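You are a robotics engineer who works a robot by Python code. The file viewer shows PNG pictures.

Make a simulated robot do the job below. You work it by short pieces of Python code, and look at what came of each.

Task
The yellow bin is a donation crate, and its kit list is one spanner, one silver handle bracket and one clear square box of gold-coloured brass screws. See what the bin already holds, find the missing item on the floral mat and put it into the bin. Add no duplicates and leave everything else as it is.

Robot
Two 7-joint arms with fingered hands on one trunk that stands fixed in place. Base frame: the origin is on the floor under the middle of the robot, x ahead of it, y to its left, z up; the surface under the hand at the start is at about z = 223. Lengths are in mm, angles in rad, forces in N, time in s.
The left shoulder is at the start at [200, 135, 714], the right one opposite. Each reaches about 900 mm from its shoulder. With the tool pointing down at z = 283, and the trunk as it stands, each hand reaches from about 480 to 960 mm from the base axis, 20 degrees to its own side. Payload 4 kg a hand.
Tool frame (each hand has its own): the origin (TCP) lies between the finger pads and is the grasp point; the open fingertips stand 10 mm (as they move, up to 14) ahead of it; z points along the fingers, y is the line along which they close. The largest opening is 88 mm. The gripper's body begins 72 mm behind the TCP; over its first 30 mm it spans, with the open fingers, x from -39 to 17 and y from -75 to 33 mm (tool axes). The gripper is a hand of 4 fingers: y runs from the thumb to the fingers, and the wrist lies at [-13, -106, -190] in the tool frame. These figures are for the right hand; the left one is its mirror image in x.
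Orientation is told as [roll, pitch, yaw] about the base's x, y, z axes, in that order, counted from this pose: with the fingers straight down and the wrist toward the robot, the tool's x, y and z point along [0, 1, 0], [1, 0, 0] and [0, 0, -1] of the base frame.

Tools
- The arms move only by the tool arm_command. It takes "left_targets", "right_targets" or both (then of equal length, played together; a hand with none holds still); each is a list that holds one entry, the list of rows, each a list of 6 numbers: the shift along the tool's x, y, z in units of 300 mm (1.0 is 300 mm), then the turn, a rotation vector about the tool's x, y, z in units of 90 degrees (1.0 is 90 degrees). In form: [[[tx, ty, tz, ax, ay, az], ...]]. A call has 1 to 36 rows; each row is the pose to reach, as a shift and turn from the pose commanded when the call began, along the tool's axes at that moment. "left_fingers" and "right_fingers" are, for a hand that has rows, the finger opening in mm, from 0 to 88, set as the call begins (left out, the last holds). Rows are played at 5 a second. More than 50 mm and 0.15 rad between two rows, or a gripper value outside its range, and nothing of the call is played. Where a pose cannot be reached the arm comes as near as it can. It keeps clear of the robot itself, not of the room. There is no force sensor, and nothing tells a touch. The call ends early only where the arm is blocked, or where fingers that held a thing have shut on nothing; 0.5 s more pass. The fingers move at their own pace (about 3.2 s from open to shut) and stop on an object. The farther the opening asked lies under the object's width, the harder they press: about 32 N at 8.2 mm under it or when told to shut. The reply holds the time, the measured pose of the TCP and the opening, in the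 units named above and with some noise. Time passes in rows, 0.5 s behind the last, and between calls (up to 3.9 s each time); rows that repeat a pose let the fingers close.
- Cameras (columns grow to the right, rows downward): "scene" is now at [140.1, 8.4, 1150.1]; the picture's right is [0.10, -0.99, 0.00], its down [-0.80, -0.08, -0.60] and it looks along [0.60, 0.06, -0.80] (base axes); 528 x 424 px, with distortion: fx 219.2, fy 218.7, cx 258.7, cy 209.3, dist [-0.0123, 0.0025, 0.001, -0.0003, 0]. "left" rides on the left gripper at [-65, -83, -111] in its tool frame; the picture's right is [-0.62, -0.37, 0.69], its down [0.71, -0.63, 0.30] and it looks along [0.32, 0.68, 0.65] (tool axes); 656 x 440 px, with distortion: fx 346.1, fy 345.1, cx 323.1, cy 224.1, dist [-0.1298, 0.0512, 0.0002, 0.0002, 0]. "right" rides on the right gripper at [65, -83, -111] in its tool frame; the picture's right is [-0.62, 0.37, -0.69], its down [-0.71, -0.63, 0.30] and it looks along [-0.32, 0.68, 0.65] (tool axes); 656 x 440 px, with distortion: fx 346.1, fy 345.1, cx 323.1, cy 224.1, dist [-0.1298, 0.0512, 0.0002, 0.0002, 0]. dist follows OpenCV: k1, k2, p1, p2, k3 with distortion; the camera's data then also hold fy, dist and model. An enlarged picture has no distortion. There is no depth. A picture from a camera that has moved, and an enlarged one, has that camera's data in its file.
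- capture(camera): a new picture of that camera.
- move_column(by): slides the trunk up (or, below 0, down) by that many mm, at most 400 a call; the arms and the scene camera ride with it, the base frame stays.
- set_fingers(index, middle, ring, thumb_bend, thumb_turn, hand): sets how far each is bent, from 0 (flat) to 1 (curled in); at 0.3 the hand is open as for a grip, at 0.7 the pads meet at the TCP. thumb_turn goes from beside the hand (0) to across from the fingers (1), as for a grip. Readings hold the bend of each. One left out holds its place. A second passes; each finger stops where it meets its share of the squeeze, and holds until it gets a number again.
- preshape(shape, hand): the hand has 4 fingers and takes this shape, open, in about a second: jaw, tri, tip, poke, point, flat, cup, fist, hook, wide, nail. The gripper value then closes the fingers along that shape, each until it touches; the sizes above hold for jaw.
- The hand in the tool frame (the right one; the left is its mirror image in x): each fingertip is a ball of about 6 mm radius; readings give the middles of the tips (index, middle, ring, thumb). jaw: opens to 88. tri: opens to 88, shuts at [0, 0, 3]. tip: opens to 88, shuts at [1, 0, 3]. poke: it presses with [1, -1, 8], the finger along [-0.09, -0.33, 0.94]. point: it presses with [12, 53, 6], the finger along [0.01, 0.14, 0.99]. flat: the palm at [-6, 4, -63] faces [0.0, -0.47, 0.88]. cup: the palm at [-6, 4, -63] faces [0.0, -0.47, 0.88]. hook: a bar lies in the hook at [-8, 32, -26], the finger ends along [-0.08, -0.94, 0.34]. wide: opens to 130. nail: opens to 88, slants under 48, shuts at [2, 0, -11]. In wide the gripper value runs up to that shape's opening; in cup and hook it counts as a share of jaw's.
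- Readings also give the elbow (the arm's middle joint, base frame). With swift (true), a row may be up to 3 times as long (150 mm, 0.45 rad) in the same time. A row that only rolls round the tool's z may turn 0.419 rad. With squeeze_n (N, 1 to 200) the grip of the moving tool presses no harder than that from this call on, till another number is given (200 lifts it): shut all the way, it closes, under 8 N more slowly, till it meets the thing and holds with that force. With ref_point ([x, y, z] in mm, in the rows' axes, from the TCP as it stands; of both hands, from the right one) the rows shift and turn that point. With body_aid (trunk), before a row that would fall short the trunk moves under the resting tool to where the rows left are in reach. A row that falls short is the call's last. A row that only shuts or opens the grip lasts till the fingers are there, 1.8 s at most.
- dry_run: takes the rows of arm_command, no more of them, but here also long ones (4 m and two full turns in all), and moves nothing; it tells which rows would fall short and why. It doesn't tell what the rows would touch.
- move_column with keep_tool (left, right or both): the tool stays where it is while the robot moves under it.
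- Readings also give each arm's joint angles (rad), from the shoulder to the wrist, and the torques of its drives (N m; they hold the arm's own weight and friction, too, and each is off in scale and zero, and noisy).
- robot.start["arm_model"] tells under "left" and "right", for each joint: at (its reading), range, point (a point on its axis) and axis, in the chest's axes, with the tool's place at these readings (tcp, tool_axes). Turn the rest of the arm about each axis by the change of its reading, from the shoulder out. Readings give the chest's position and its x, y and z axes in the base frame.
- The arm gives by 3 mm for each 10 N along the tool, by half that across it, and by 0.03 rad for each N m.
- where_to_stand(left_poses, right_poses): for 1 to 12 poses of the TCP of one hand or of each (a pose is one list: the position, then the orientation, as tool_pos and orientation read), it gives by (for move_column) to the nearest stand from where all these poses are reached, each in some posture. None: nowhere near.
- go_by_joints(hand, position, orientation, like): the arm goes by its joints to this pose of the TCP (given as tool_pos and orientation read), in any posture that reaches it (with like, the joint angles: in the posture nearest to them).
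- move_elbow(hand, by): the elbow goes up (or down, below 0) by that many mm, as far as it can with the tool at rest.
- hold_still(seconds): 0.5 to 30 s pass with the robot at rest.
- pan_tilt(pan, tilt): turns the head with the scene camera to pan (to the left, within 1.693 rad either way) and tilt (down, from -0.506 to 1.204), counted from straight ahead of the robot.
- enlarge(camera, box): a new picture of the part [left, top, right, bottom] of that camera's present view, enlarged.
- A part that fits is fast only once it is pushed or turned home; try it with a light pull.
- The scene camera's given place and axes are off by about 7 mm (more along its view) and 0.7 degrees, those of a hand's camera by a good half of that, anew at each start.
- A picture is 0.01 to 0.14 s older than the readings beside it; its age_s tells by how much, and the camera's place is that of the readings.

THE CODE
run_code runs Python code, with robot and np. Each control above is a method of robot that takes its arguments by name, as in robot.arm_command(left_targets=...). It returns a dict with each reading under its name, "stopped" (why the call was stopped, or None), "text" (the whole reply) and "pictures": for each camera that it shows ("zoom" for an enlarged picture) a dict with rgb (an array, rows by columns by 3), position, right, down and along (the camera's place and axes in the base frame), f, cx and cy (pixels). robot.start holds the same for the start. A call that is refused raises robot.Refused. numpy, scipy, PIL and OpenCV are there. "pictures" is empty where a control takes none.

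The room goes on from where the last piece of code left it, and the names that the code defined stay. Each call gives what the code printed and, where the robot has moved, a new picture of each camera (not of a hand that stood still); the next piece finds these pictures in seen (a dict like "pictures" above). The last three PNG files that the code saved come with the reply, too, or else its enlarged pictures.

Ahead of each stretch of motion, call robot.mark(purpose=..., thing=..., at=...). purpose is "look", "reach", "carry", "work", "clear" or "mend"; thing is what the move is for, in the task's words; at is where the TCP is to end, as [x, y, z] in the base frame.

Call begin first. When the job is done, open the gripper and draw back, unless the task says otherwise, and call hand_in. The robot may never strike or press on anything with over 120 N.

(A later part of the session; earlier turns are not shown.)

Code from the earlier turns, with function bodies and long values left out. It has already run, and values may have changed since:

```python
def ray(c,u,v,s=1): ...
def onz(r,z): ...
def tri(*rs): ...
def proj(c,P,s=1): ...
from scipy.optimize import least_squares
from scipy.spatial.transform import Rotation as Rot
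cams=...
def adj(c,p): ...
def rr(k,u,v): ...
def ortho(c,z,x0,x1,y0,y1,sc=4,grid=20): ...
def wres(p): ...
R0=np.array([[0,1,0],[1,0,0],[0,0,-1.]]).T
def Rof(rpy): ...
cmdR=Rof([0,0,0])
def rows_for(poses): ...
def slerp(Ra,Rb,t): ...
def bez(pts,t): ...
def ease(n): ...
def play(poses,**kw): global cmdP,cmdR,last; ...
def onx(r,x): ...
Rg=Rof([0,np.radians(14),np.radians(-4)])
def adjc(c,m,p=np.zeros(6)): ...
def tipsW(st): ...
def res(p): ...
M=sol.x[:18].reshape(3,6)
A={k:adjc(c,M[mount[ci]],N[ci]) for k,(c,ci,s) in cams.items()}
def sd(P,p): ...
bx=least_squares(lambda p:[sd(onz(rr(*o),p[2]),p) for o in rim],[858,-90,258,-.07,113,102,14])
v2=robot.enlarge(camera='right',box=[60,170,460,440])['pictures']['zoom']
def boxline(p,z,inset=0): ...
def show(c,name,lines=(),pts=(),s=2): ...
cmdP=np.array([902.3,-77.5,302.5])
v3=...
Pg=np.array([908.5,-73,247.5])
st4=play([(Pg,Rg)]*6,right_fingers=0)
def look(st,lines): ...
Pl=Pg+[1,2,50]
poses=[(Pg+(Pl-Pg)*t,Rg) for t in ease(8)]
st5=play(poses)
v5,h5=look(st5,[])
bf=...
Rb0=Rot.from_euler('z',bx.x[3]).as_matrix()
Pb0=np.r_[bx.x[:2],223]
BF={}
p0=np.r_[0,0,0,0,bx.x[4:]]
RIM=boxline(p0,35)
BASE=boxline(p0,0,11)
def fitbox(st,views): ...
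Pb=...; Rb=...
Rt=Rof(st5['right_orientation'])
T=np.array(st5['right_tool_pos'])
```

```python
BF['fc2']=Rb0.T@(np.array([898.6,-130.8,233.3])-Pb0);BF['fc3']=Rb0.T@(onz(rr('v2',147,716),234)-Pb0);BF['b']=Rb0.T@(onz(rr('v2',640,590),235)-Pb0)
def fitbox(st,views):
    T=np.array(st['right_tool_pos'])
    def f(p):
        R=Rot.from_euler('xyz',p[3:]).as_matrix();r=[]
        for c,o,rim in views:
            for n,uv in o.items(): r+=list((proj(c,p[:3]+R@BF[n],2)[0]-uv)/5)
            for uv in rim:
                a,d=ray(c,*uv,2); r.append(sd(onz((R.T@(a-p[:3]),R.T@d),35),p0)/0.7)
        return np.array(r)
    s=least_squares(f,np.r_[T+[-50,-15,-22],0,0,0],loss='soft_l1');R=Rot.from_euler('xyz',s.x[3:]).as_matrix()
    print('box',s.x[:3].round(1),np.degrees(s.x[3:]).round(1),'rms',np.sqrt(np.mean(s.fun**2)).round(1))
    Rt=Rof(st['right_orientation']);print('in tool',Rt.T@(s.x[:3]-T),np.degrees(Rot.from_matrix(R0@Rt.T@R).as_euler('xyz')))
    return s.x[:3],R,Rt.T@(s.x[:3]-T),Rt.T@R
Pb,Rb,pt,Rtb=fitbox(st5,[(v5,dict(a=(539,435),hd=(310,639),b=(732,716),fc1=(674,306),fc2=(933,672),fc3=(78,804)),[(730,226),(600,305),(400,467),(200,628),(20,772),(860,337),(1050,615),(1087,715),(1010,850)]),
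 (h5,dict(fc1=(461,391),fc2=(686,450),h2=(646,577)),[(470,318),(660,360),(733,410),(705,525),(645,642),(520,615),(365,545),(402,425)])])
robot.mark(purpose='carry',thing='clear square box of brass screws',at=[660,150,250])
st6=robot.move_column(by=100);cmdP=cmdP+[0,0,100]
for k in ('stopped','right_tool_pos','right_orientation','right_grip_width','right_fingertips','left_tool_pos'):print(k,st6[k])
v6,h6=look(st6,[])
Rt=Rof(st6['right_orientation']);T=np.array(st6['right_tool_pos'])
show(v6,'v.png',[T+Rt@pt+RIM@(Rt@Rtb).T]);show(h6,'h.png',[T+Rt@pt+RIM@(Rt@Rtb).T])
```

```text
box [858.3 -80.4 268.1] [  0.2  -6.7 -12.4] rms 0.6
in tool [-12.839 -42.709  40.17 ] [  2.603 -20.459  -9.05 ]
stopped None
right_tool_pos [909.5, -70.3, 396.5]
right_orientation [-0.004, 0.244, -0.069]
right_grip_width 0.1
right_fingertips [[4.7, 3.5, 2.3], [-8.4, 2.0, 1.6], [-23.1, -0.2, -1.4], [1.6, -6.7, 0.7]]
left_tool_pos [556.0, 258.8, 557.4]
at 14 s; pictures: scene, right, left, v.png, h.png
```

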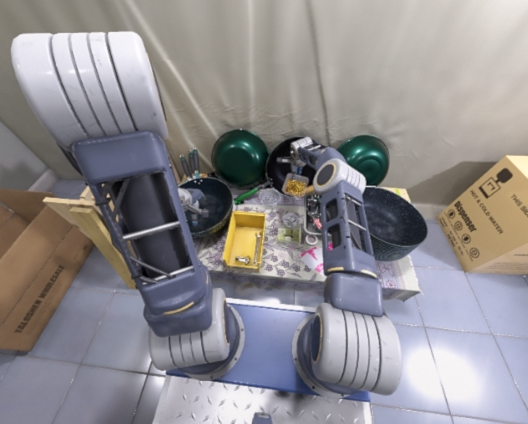

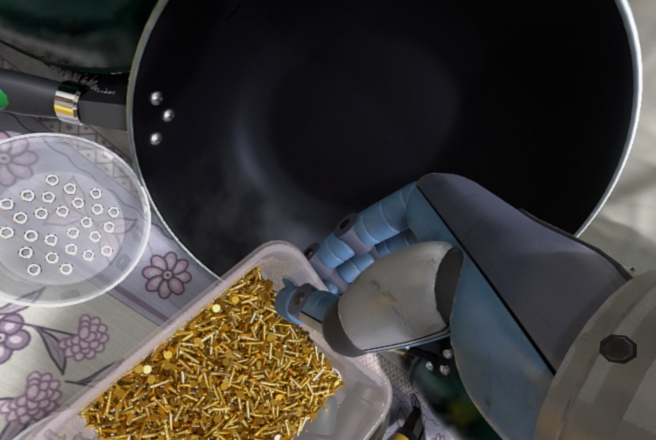

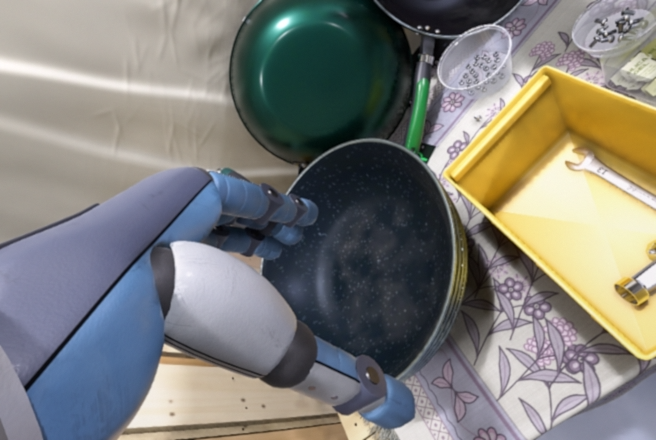

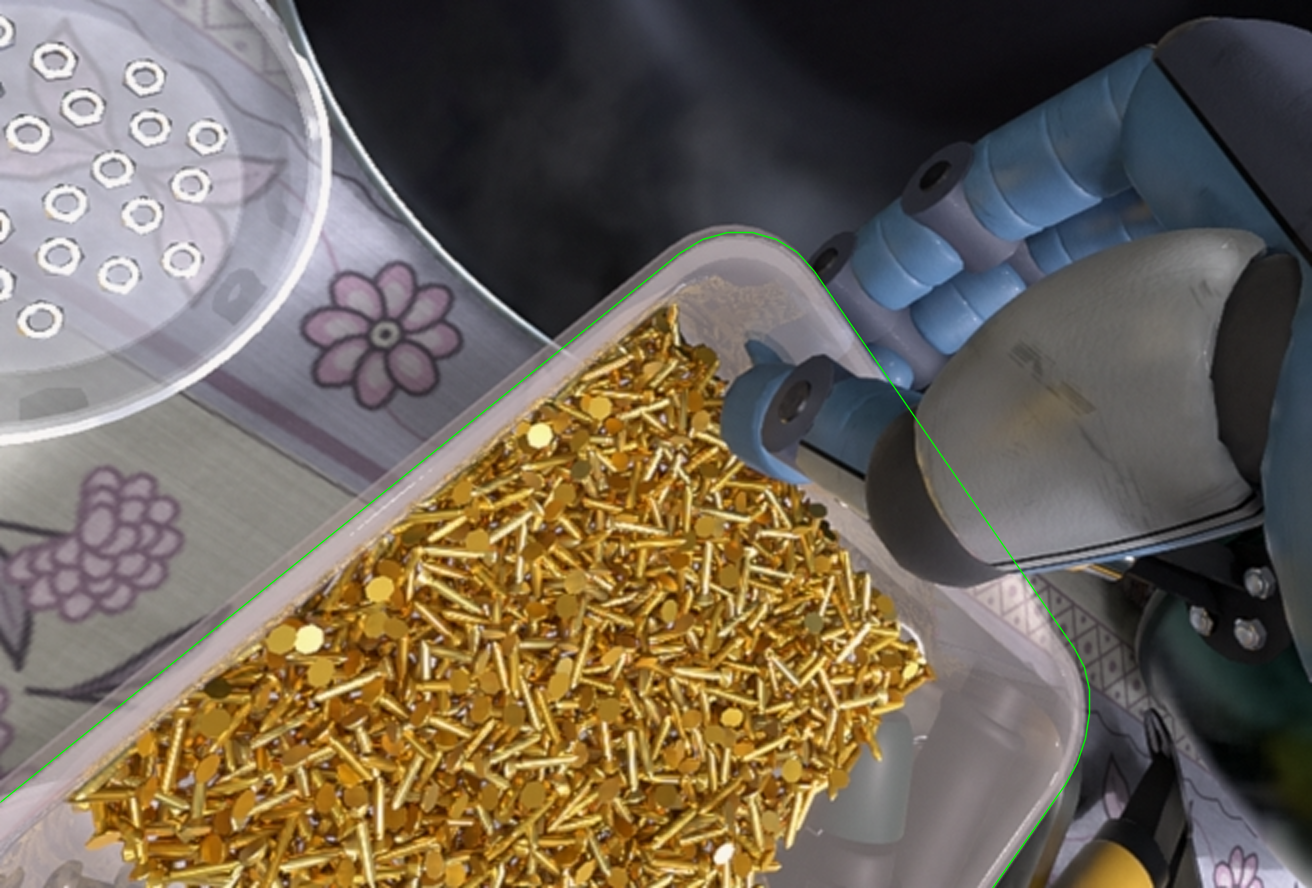

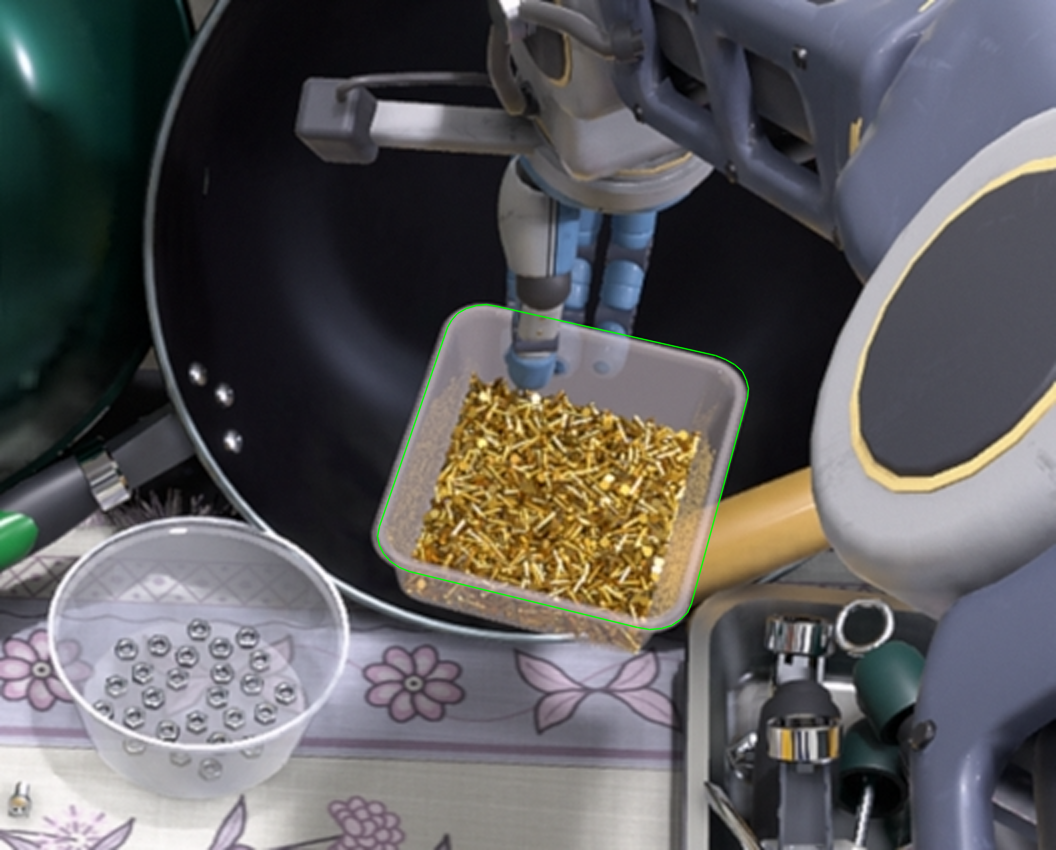

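```python
Rp=Rof([0,np.radians(13),np.radians(8.5)])
P2=np.array([647,147,394.])
ts=ease(16)
poses=[(bez([cmdP,[830,-20,412],[665,135,428],P2],t),slerp(cmdR,Rp,t)) for t in ts]
for P,R in poses:
    B=P+R@pt+BASE@(R@Rtb).T; Q=P+R@pt+RIM@(R@Rtb).T
    print(P.round(0),'low',B[:,2].min().round(0),'rim x',Q[:,0].min().round(0),Q[:,0].max().round(0),'y',Q[:,1].min().round(0),Q[:,1].max().round(0))
Rq=Rof([0,np.radians(10),np.radians(8.5)])
d=robot.dry_run(right_targets=rows_for(poses+[(np.array([650,149,320.]),Rq),(np.array([656,149,248.]),Rq)]));print(d['text'])
if d['text'].startswith('every row'):
    robot.mark(purpose='carry',thing='clear square box of brass screws',at=[656,149,248])
    st7=play(poses)
    v7,h7=look(st7,[])
    Rt=Rof(st7['right_orientation']);T=np.array(st7['right_tool_pos'])
    BIN=np.array([[716,45.5,347.5],[716,194,347.5],[481,194,347.5],[481,45,347.5]])
    L=[T+Rt@pt+RIM@(Rt@Rtb).T,BIN]
    show(adjc(robot.capture(camera='right')['pictures']['right'],M[1]),'v.png',[L[0],np.concatenate([np.linspace([600,45.5,347.5],BIN[0],10),np.linspace(BIN[0],BIN[1],10),np.linspace(BIN[1],[600,194,347.5],10)])]);show(h7,'h.png',L)
    l7=adjc(robot.enlarge(camera='left',box=[400,30,656,380])['pictures']['zoom'],M[2]);show(l7,'l.png',L)
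```

```text
[907. -69. 398.] low 364.0 rim x 788.0 914.0 y -137.0 -19.0
[899. -64. 399.] low 365.0 rim x 780.0 906.0 y -132.0 -14.0
[885. -54. 402.] low 367.0 rim x 767.0 892.0 y -123.0 -6.0
[867. -40. 404.] low 370.0 rim x 749.0 873.0 y -109.0 7.0
[843. -22. 407.] low 373.0 rim x 726.0 850.0 y -91.0 24.0
[816.   1. 410.] low 375.0 rim x 699.0 822.0 y -68.0 45.0
[786.  26. 412.] low 378.0 rim x 670.0 791.0 y -43.0 69.0
[755.  53. 414.] low 379.0 rim x 641.0 760.0 y -17.0 93.0
[726.  78. 414.] low 379.0 rim x 613.0 731.0 y 8.0 117.0
[701. 100. 413.] low 378.0 rim x 588.0 705.0 y 30.0 137.0
[680. 119. 410.] low 375.0 rim x 569.0 684.0 y 48.0 154.0
[665. 132. 406.] low 371.0 rim x 555.0 669.0 y 61.0 166.0
[656. 140. 402.] low 366.0 rim x 546.0 659.0 y 69.0 173.0
[650. 145. 398.] low 362.0 rim x 541.0 653.0 y 73.0 176.0
[648. 147. 395.] low 359.0 rim x 539.0 651.0 y 75.0 177.0
[647. 147. 394.] low 358.0 rim x 538.0 650.0 y 76.0 177.0
every row is in reach
right fingertips at the last pose, as now bent (base frame): [[658.0, 155.0, 243.0], [659.0, 142.0, 245.0], [659.0, 127.0, 248.0], [649.0, 150.0, 247.0]]
stopped None
time 18.4
right_tool_pos [645.5, 147.9, 391.4]
right_orientation [-0.006, 0.229, 0.146]
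right_grip_width 0.1
right_fingertips [[4.7, 3.5, 2.3], [-10.9, 1.3, 2.4], [-23.0, -0.9, 0.1], [0.7, -6.4, 1.4]]
right_bend [0.71, 0.72, 0.72, 0.68, 1.0]
right_joint torques [-0.8, -19.1, -2.12, -2.7, 0.19, 0.11, -0.06]
chest position [201.6, -0.7, 712.9]
at 20 s; pictures: scene, right, v.png, h.png, l.png
```

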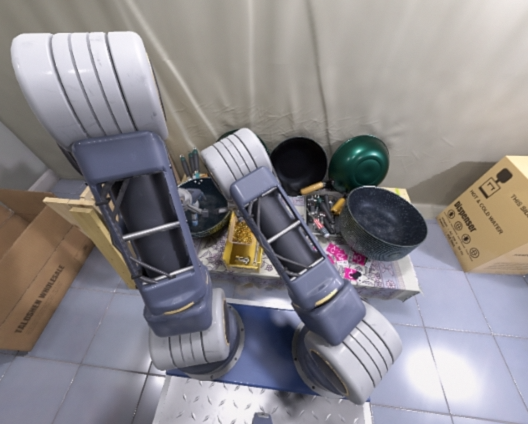

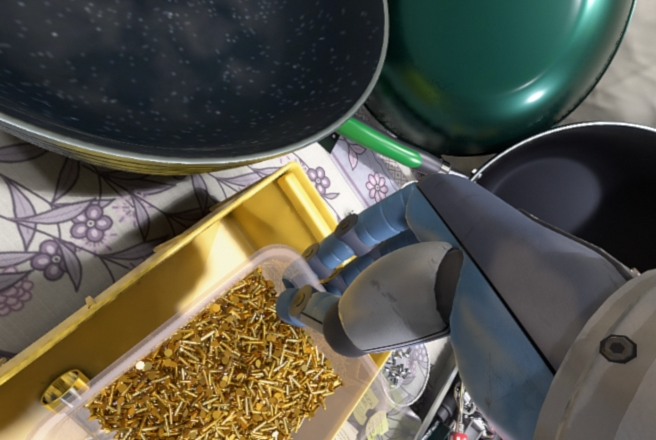

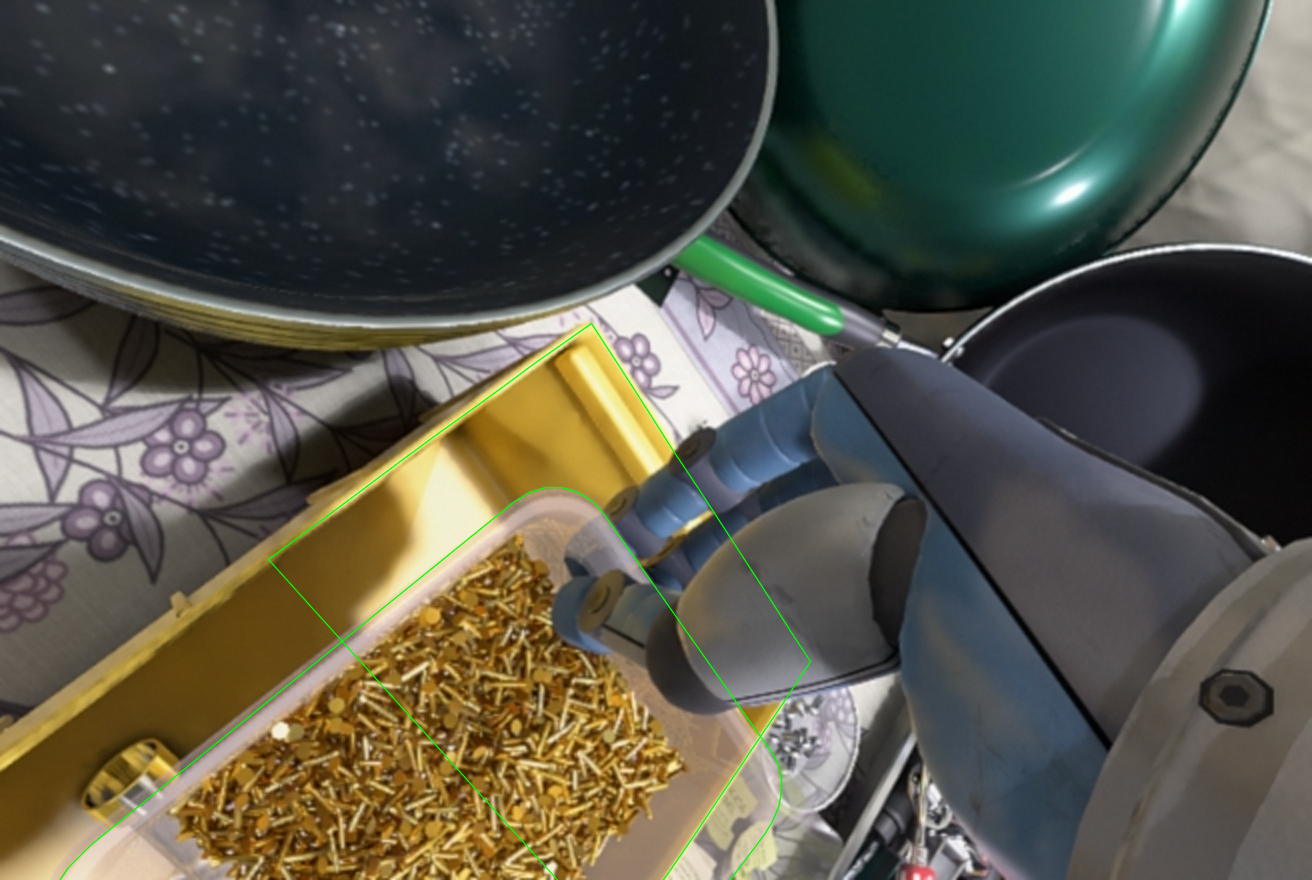

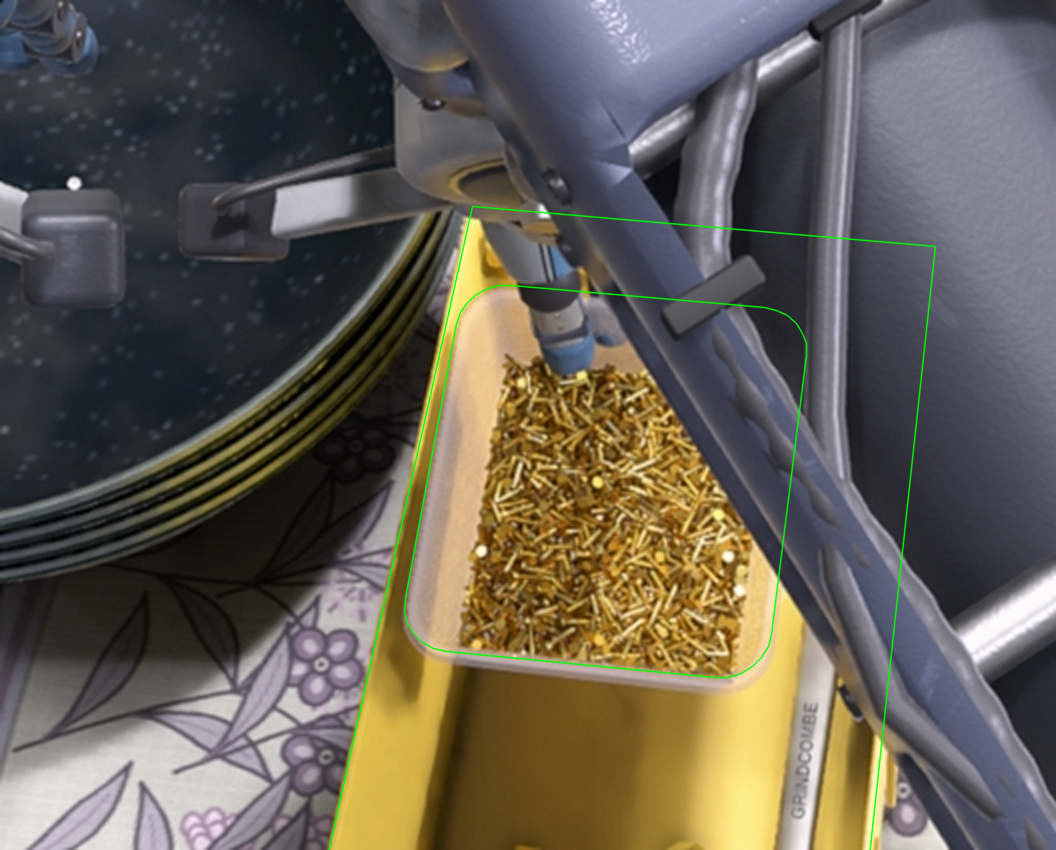

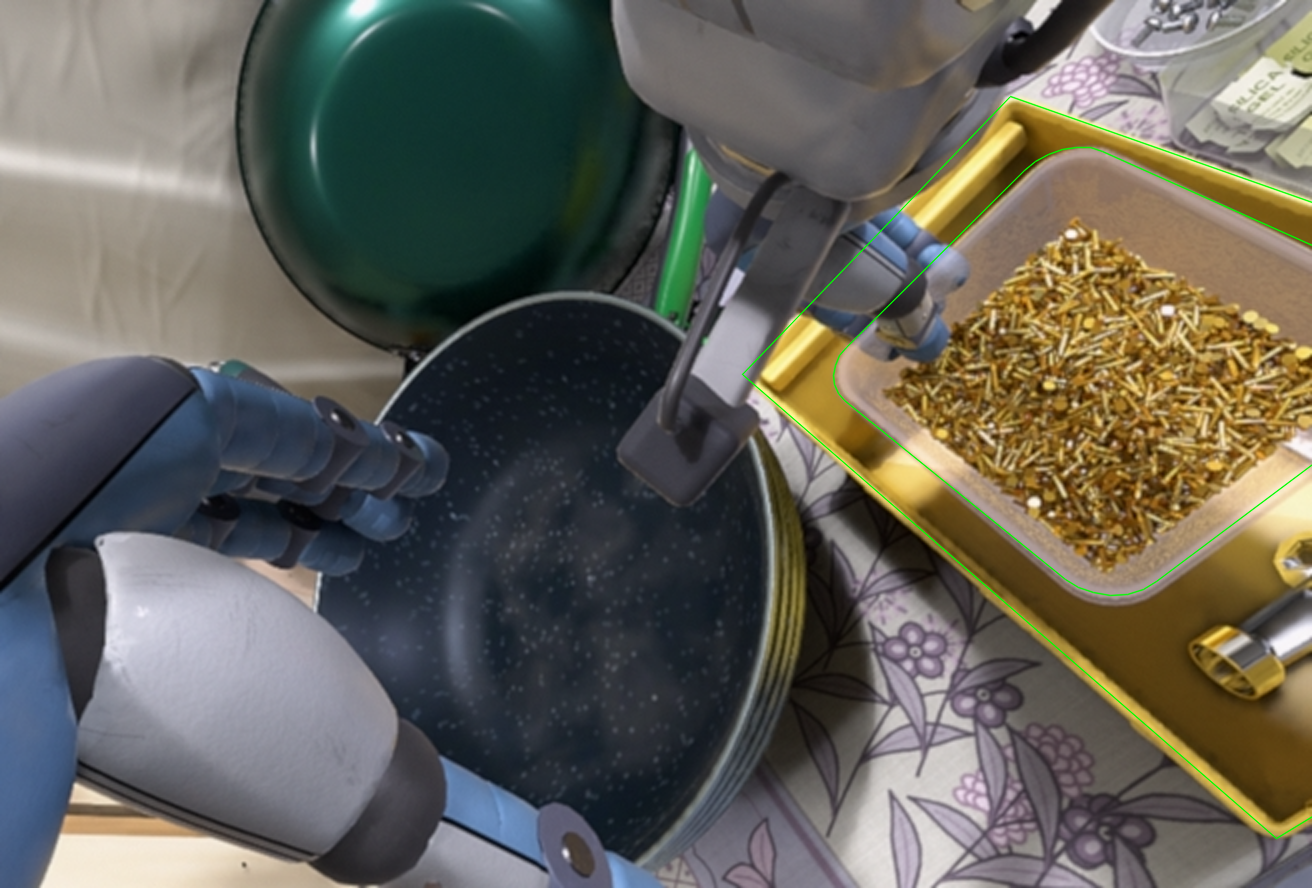

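```python
Rq=Rof([0,np.radians(11),np.radians(8.5)])
off=np.array([1.5,-0.9,2.6])
zsq=[387,376,360,341,322,304,288,276,268,262,257,253,250,248.5]
poses=[]
for z in zsq:
    x=np.interp(z,[248.5,264,300,391.4],[656.5,653,651,645.5]); y=np.interp(z,[300,391.4],[148.5,147.9])
    poses.append((np.array([x,y,z])+off,slerp(Rp,Rq,min(1,(391.4-z)/90))))
robot.mark(purpose='carry',thing='clear square box of brass screws',at=[656.5,148.5,248.5])
st8=play(poses)
def look3(st,L):
    show(adjc(robot.enlarge(camera='right',box=[0,110,490,440])['pictures']['zoom'],M[1]),'v.png',L)
    out=[adjc(robot.enlarge(camera='right',box=[0,110,490,440])['pictures']['zoom'],M[1]),adjc(robot.enlarge(camera='scene',box=[208,204,290,274])['pictures']['zoom'],M[0]),adjc(robot.enlarge(camera='left',box=[400,30,656,380])['pictures']['zoom'],M[2])]
    for c,n in zip(out,'vhl'): show(c,n+'.png',L)
    return out
v8,h8,l8=look3(st8,[RIM+[606,128,226]])
```

```text
stopped None
time 22.7
right_tool_pos [653.0, 147.8, 286.7]
right_orientation [-0.002, 0.188, 0.147]
right_grip_width 0.1
right_fingertips [[5.1, 1.9, 2.5], [-5.5, 1.8, 2.1], [-21.7, -1.7, -0.9], [-0.2, -8.1, 2.0]]
right_bend [0.71, 0.71, 0.72, 0.68, 1.0]
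right_joint torques [-1.62, -19.21, -4.23, -1.13, 0.3, 0.28, -0.08]
chest position [200.4, 0.8, 714.1]
at 23 s; pictures: scene, right, v.png, h.png, l.png
```

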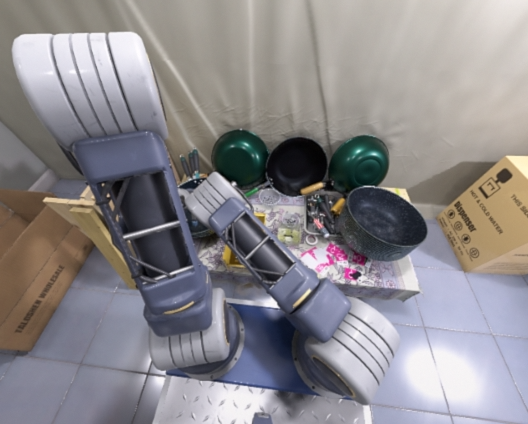

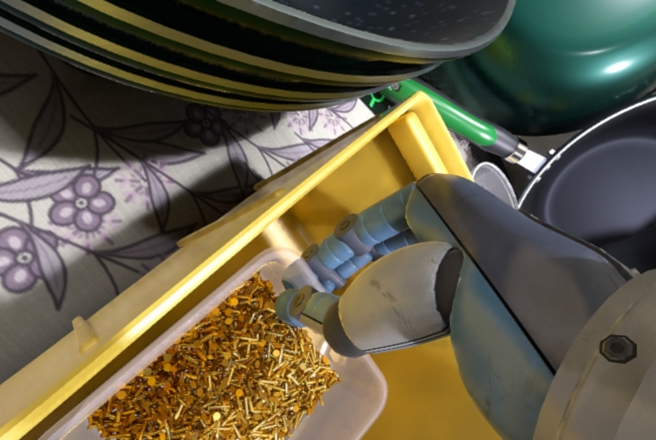

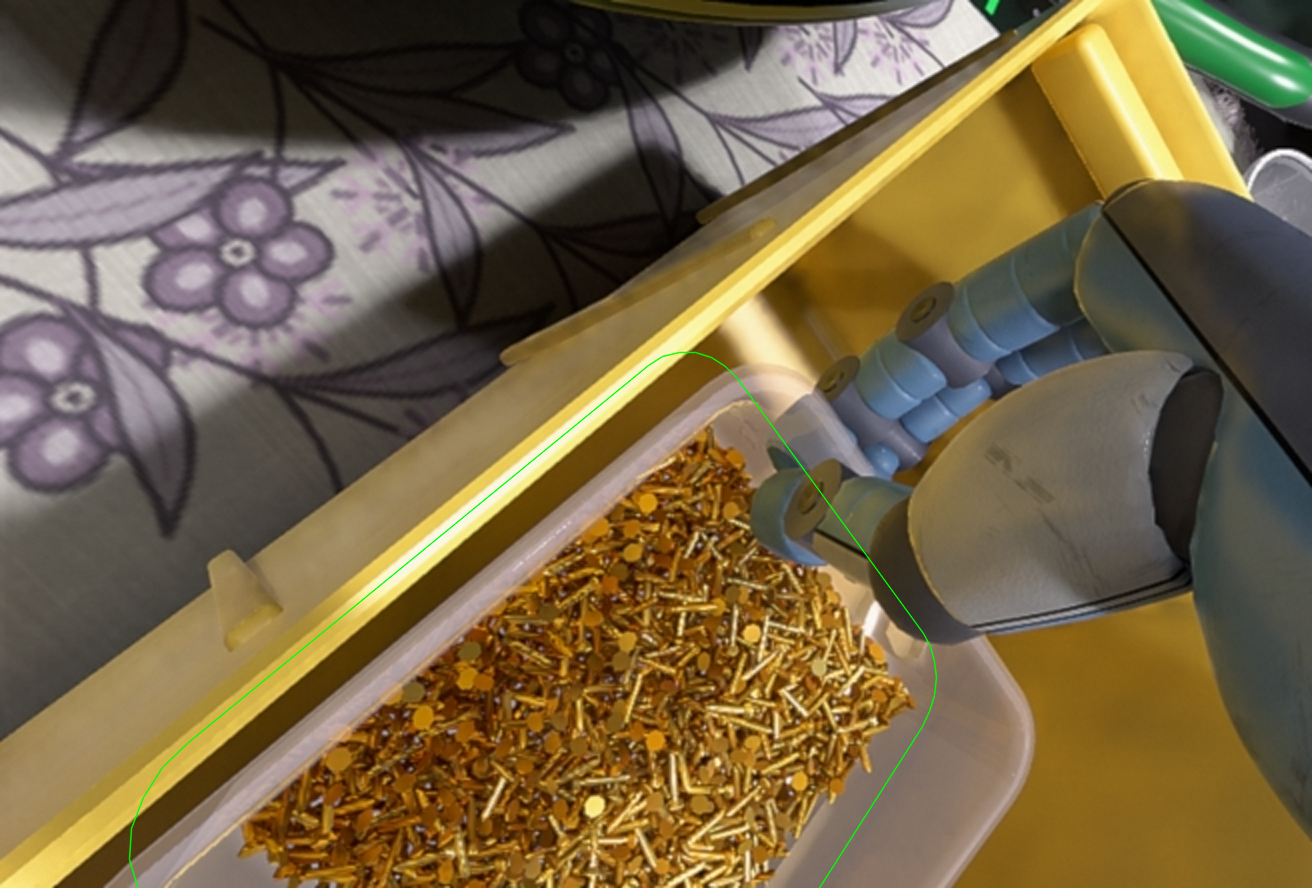

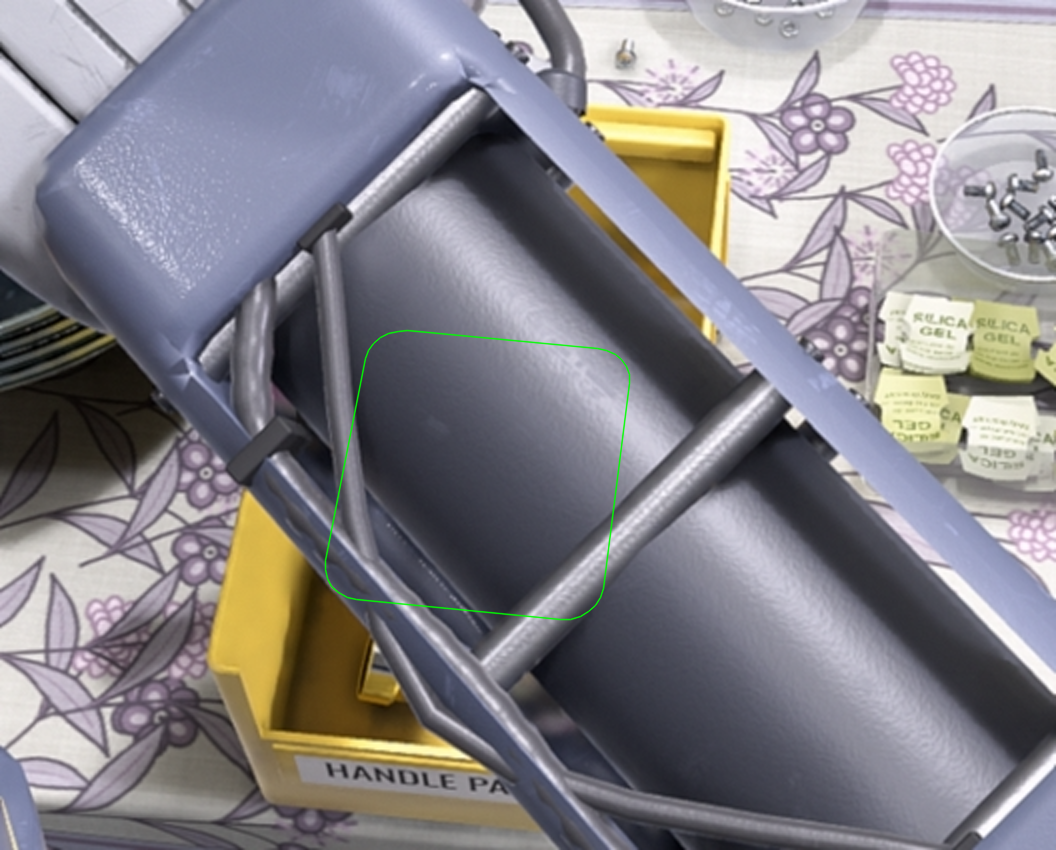

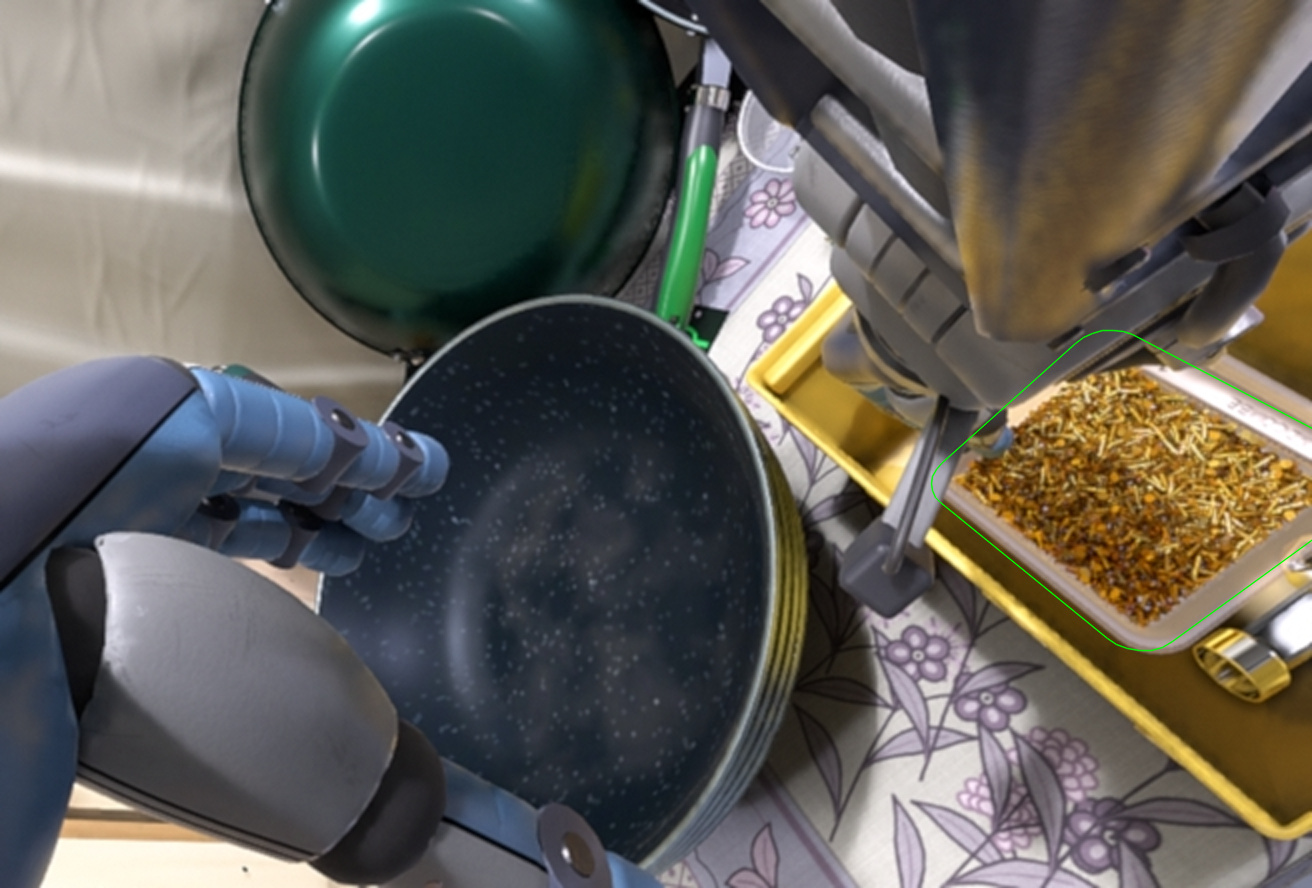

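```python
print(st8['text'])
Pb,Rb,pt,Rtb=fitbox(st8,[(v8,dict(a=(598,531),hd=(411,692),fc1=(709,429),fc2=(913,705),fc3=(238,853)),[(765,364),(600,463),(400,636),(200,820),(1000,658),(1034,735),(960,868)]),(l8,dict(fc1=(958,481)),[(1150,653),(1040,580),(1250,600)])])
Q=Pb+RIM@Rb.T;B=Pb+BASE@Rb.T
print(Q.min(0),Q.max(0),B.min(0),B.max(0))
show(v8,'v.png',[Q,B]);show(l8,'l.png',[Q,B])
```

```text
time: 22.7
left_tool_pos: [556.1, 259.2, 557.4]
left_orientation: [-0.002, -0.003, -0.006]
left_grip_width: 87.7
left_shape: jaw
left_bend: [0.3, 0.3, 0.3, 0.3, 0.97]
left_fingertips: [[-4.4, 48.9, 1.6], [8.9, 48.8, 2.6], [23.1, 50.5, 0.2], [0.3, -50.0, 0.8]]
left_joint angles: [0.258, 0.349, -0.271, 2.505, 2.213, 0.483, -2.642]
left_joint torques: [0.07, -10.28, 0.55, -3.02, 0.17, 0.64, 0.11]
left_elbow: [349.5, 186.0, 1042.0]
right_tool_pos: [653.0, 147.8, 286.7]
right_orientation: [-0.002, 0.188, 0.147]
right_grip_width: 0.1
right_shape: wide
right_bend: [0.71, 0.71, 0.72, 0.68, 1.0]
right_fingertips: [[5.1, 1.9, 2.5], [-5.5, 1.8, 2.1], [-21.7, -1.7, -0.9], [-0.2, -8.1, 2.0]]
right_joint angles: [-0.908, 1.304, -0.412, 1.658, 2.585, 0.188, -1.857]
right_joint torques: [-1.62, -19.21, -4.23, -1.13, 0.3, 0.28, -0.08]
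right_elbow: [432.5, 136.6, 775.0]
right hand out of reach, approached as far as the arm can: row 8 (row 8: the arm would meet the other arm; short by 10.0 mm and 0.0 rad)
right joints allow a turn about the tool's z of: [0.0, -2.443]
trunk travel left (down, up): [-169.0, 601.0]
chest position: [200.4, 0.8, 714.1]
chest axes: [[1.0, 0.0, -0.0015], [0.0, 1.0, -0.0005], [0.0015, 0.0005, 1.0]]
head pan, tilt: [0.105, 0.925]
box [604.4 126.6 252.2] [ 1.9 -9.5  1. ] rms 1.6
in tool [-13.718 -43.836  43.529] [  3.498 -20.14   -7.83 ]
[542.014  73.747 276.094] [655.27  177.013 297.227] [558.626  86.022 243.466] [650.135 167.268 260.848]
at 23 s; pictures: v.png, l.png
```

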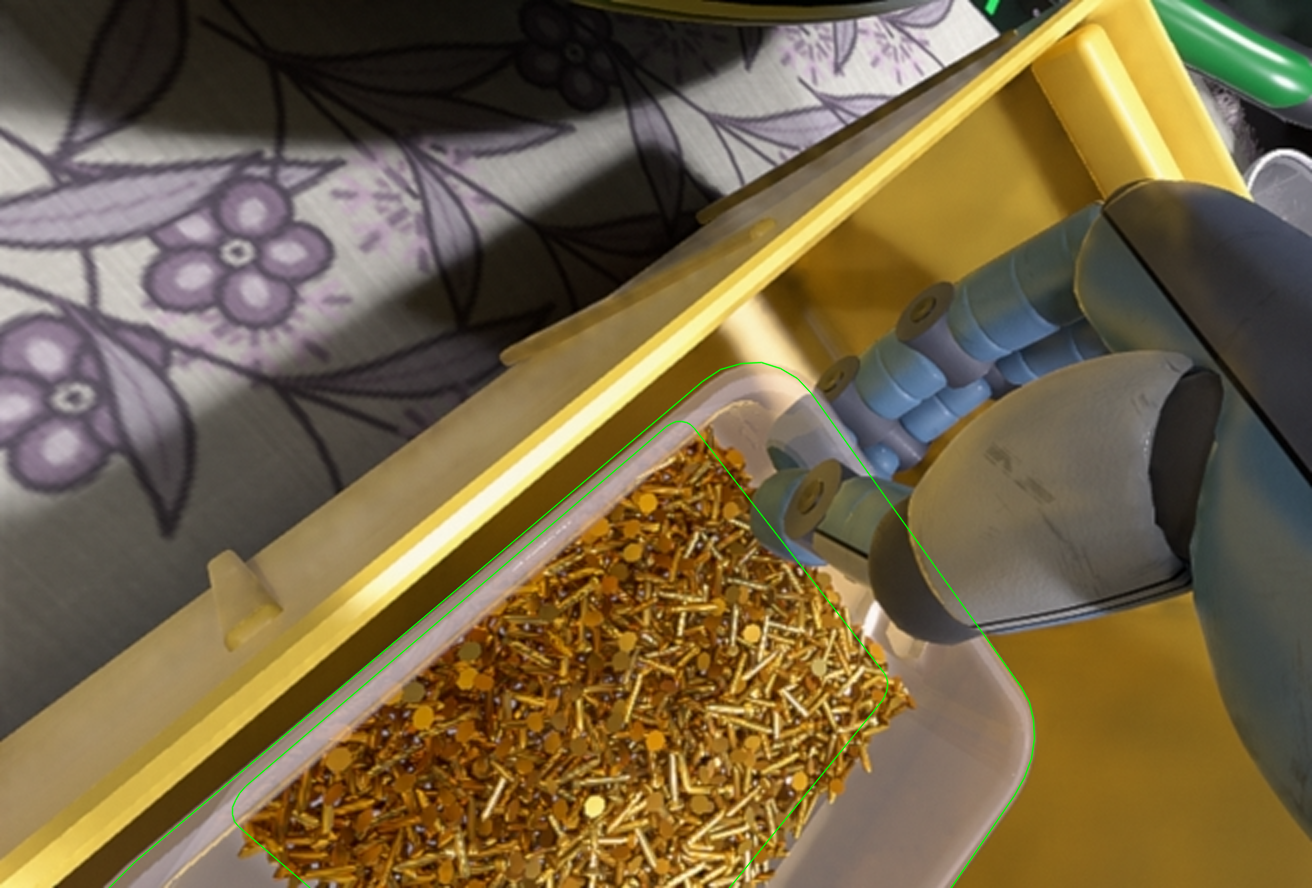

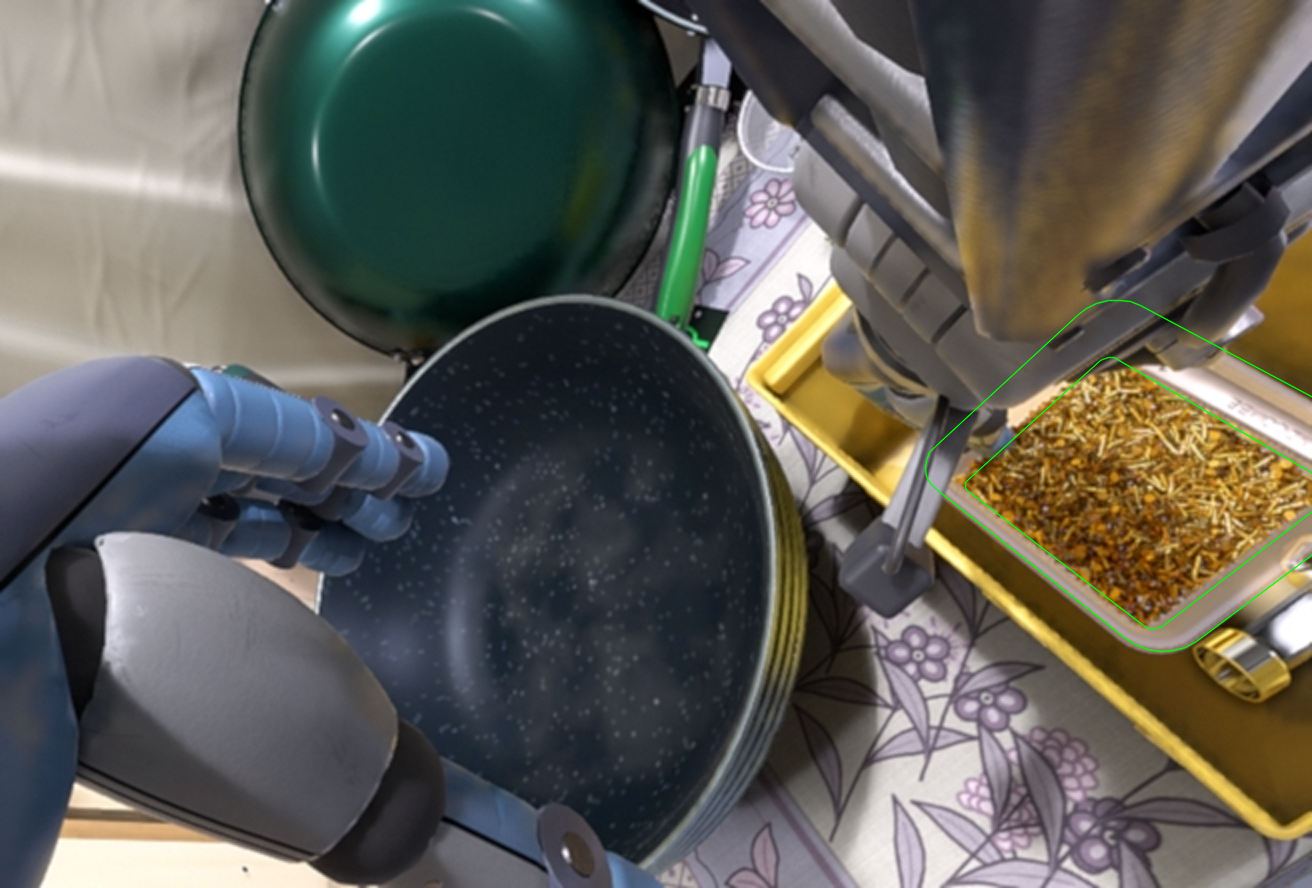

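```python
print(robot.dry_run(right_targets=[[[0,0,0,0,0,0]]])['text']);print(tipsW(st8).round(1))
cmdP=np.array(st8['right_tool_pos'],float);cmdR=Rq
pts=[cmdP,cmdP,[653,148,283],[653.5,148.5,276],[654.5,149,269],[656,149,263],[657.5,149,257.5],[658.5,149,253.5],[658.5,149,251.5]]
poses=[(np.array(p,float),Rq) for p in pts]
lrows=[[[dy/300,0,0,0,0,0] for dy in (10,28,48,62,70,70,70,70,70)]]
print(robot.dry_run(right_targets=rows_for(poses),left_targets=lrows)['text'])
```

```text
every row is in reach
right fingertips at the last pose, as now bent (base frame): [[653.0, 153.0, 286.0], [655.0, 142.0, 286.0], [655.0, 126.0, 288.0], [644.0, 147.0, 287.0]]
[[653.6 153.  283.9]
 [655.2 142.6 284.3]
 [654.7 126.1 287.9]
 [644.8 146.4 286.2]]
every row is in reach
left fingertips at the last pose, as now bent (base frame): [[605.0, 323.0, 557.0], [606.0, 337.0, 556.0], [606.0, 351.0, 559.0], [506.0, 328.0, 558.0]]
right fingertips at the last pose, as now bent (base frame): [[659.0, 155.0, 250.0], [661.0, 144.0, 250.0], [660.0, 127.0, 253.0], [650.0, 148.0, 252.0]]
at 23 s; pictures: scene
```

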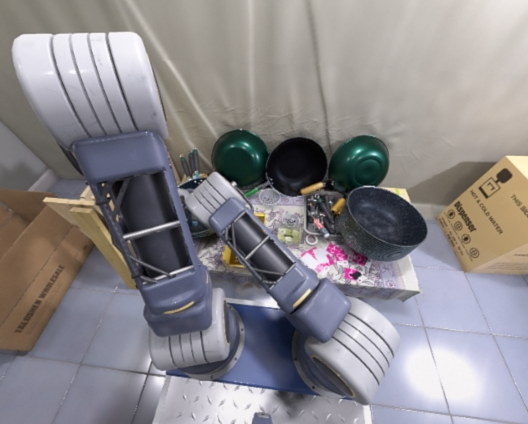

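```python
robot.mark(purpose='carry',thing='clear square box of brass screws',at=[658.5,149,251.5])
st9=play(poses,left_targets=lrows)
print([l for l in st9['text'].split('\n') if 'reach' in l or 'left_tool' in l])
v9,h9,l9=look3(st9,[RIM+[605,127,226]])
```

```text
stopped None
time 25.6
right_tool_pos [657.8, 150.7, 252.4]
right_orientation [-0.004, 0.191, 0.146]
right_grip_width 0.1
right_fingertips [[6.1, 3.1, 3.4], [-9.3, 2.0, 1.7], [-23.5, -0.6, -0.4], [1.3, -6.1, 1.1]]
right_bend [0.71, 0.71, 0.72, 0.68, 1.0]
right_joint torques [-0.95, -19.91, -4.63, -1.34, 0.31, 0.13, -0.05]
chest position [200.4, 0.9, 713.6]
['left_tool_pos: [555.4, 326.5, 559.2]']
at 26 s; pictures: scene, right, left, v.png, h.png, l.png
```

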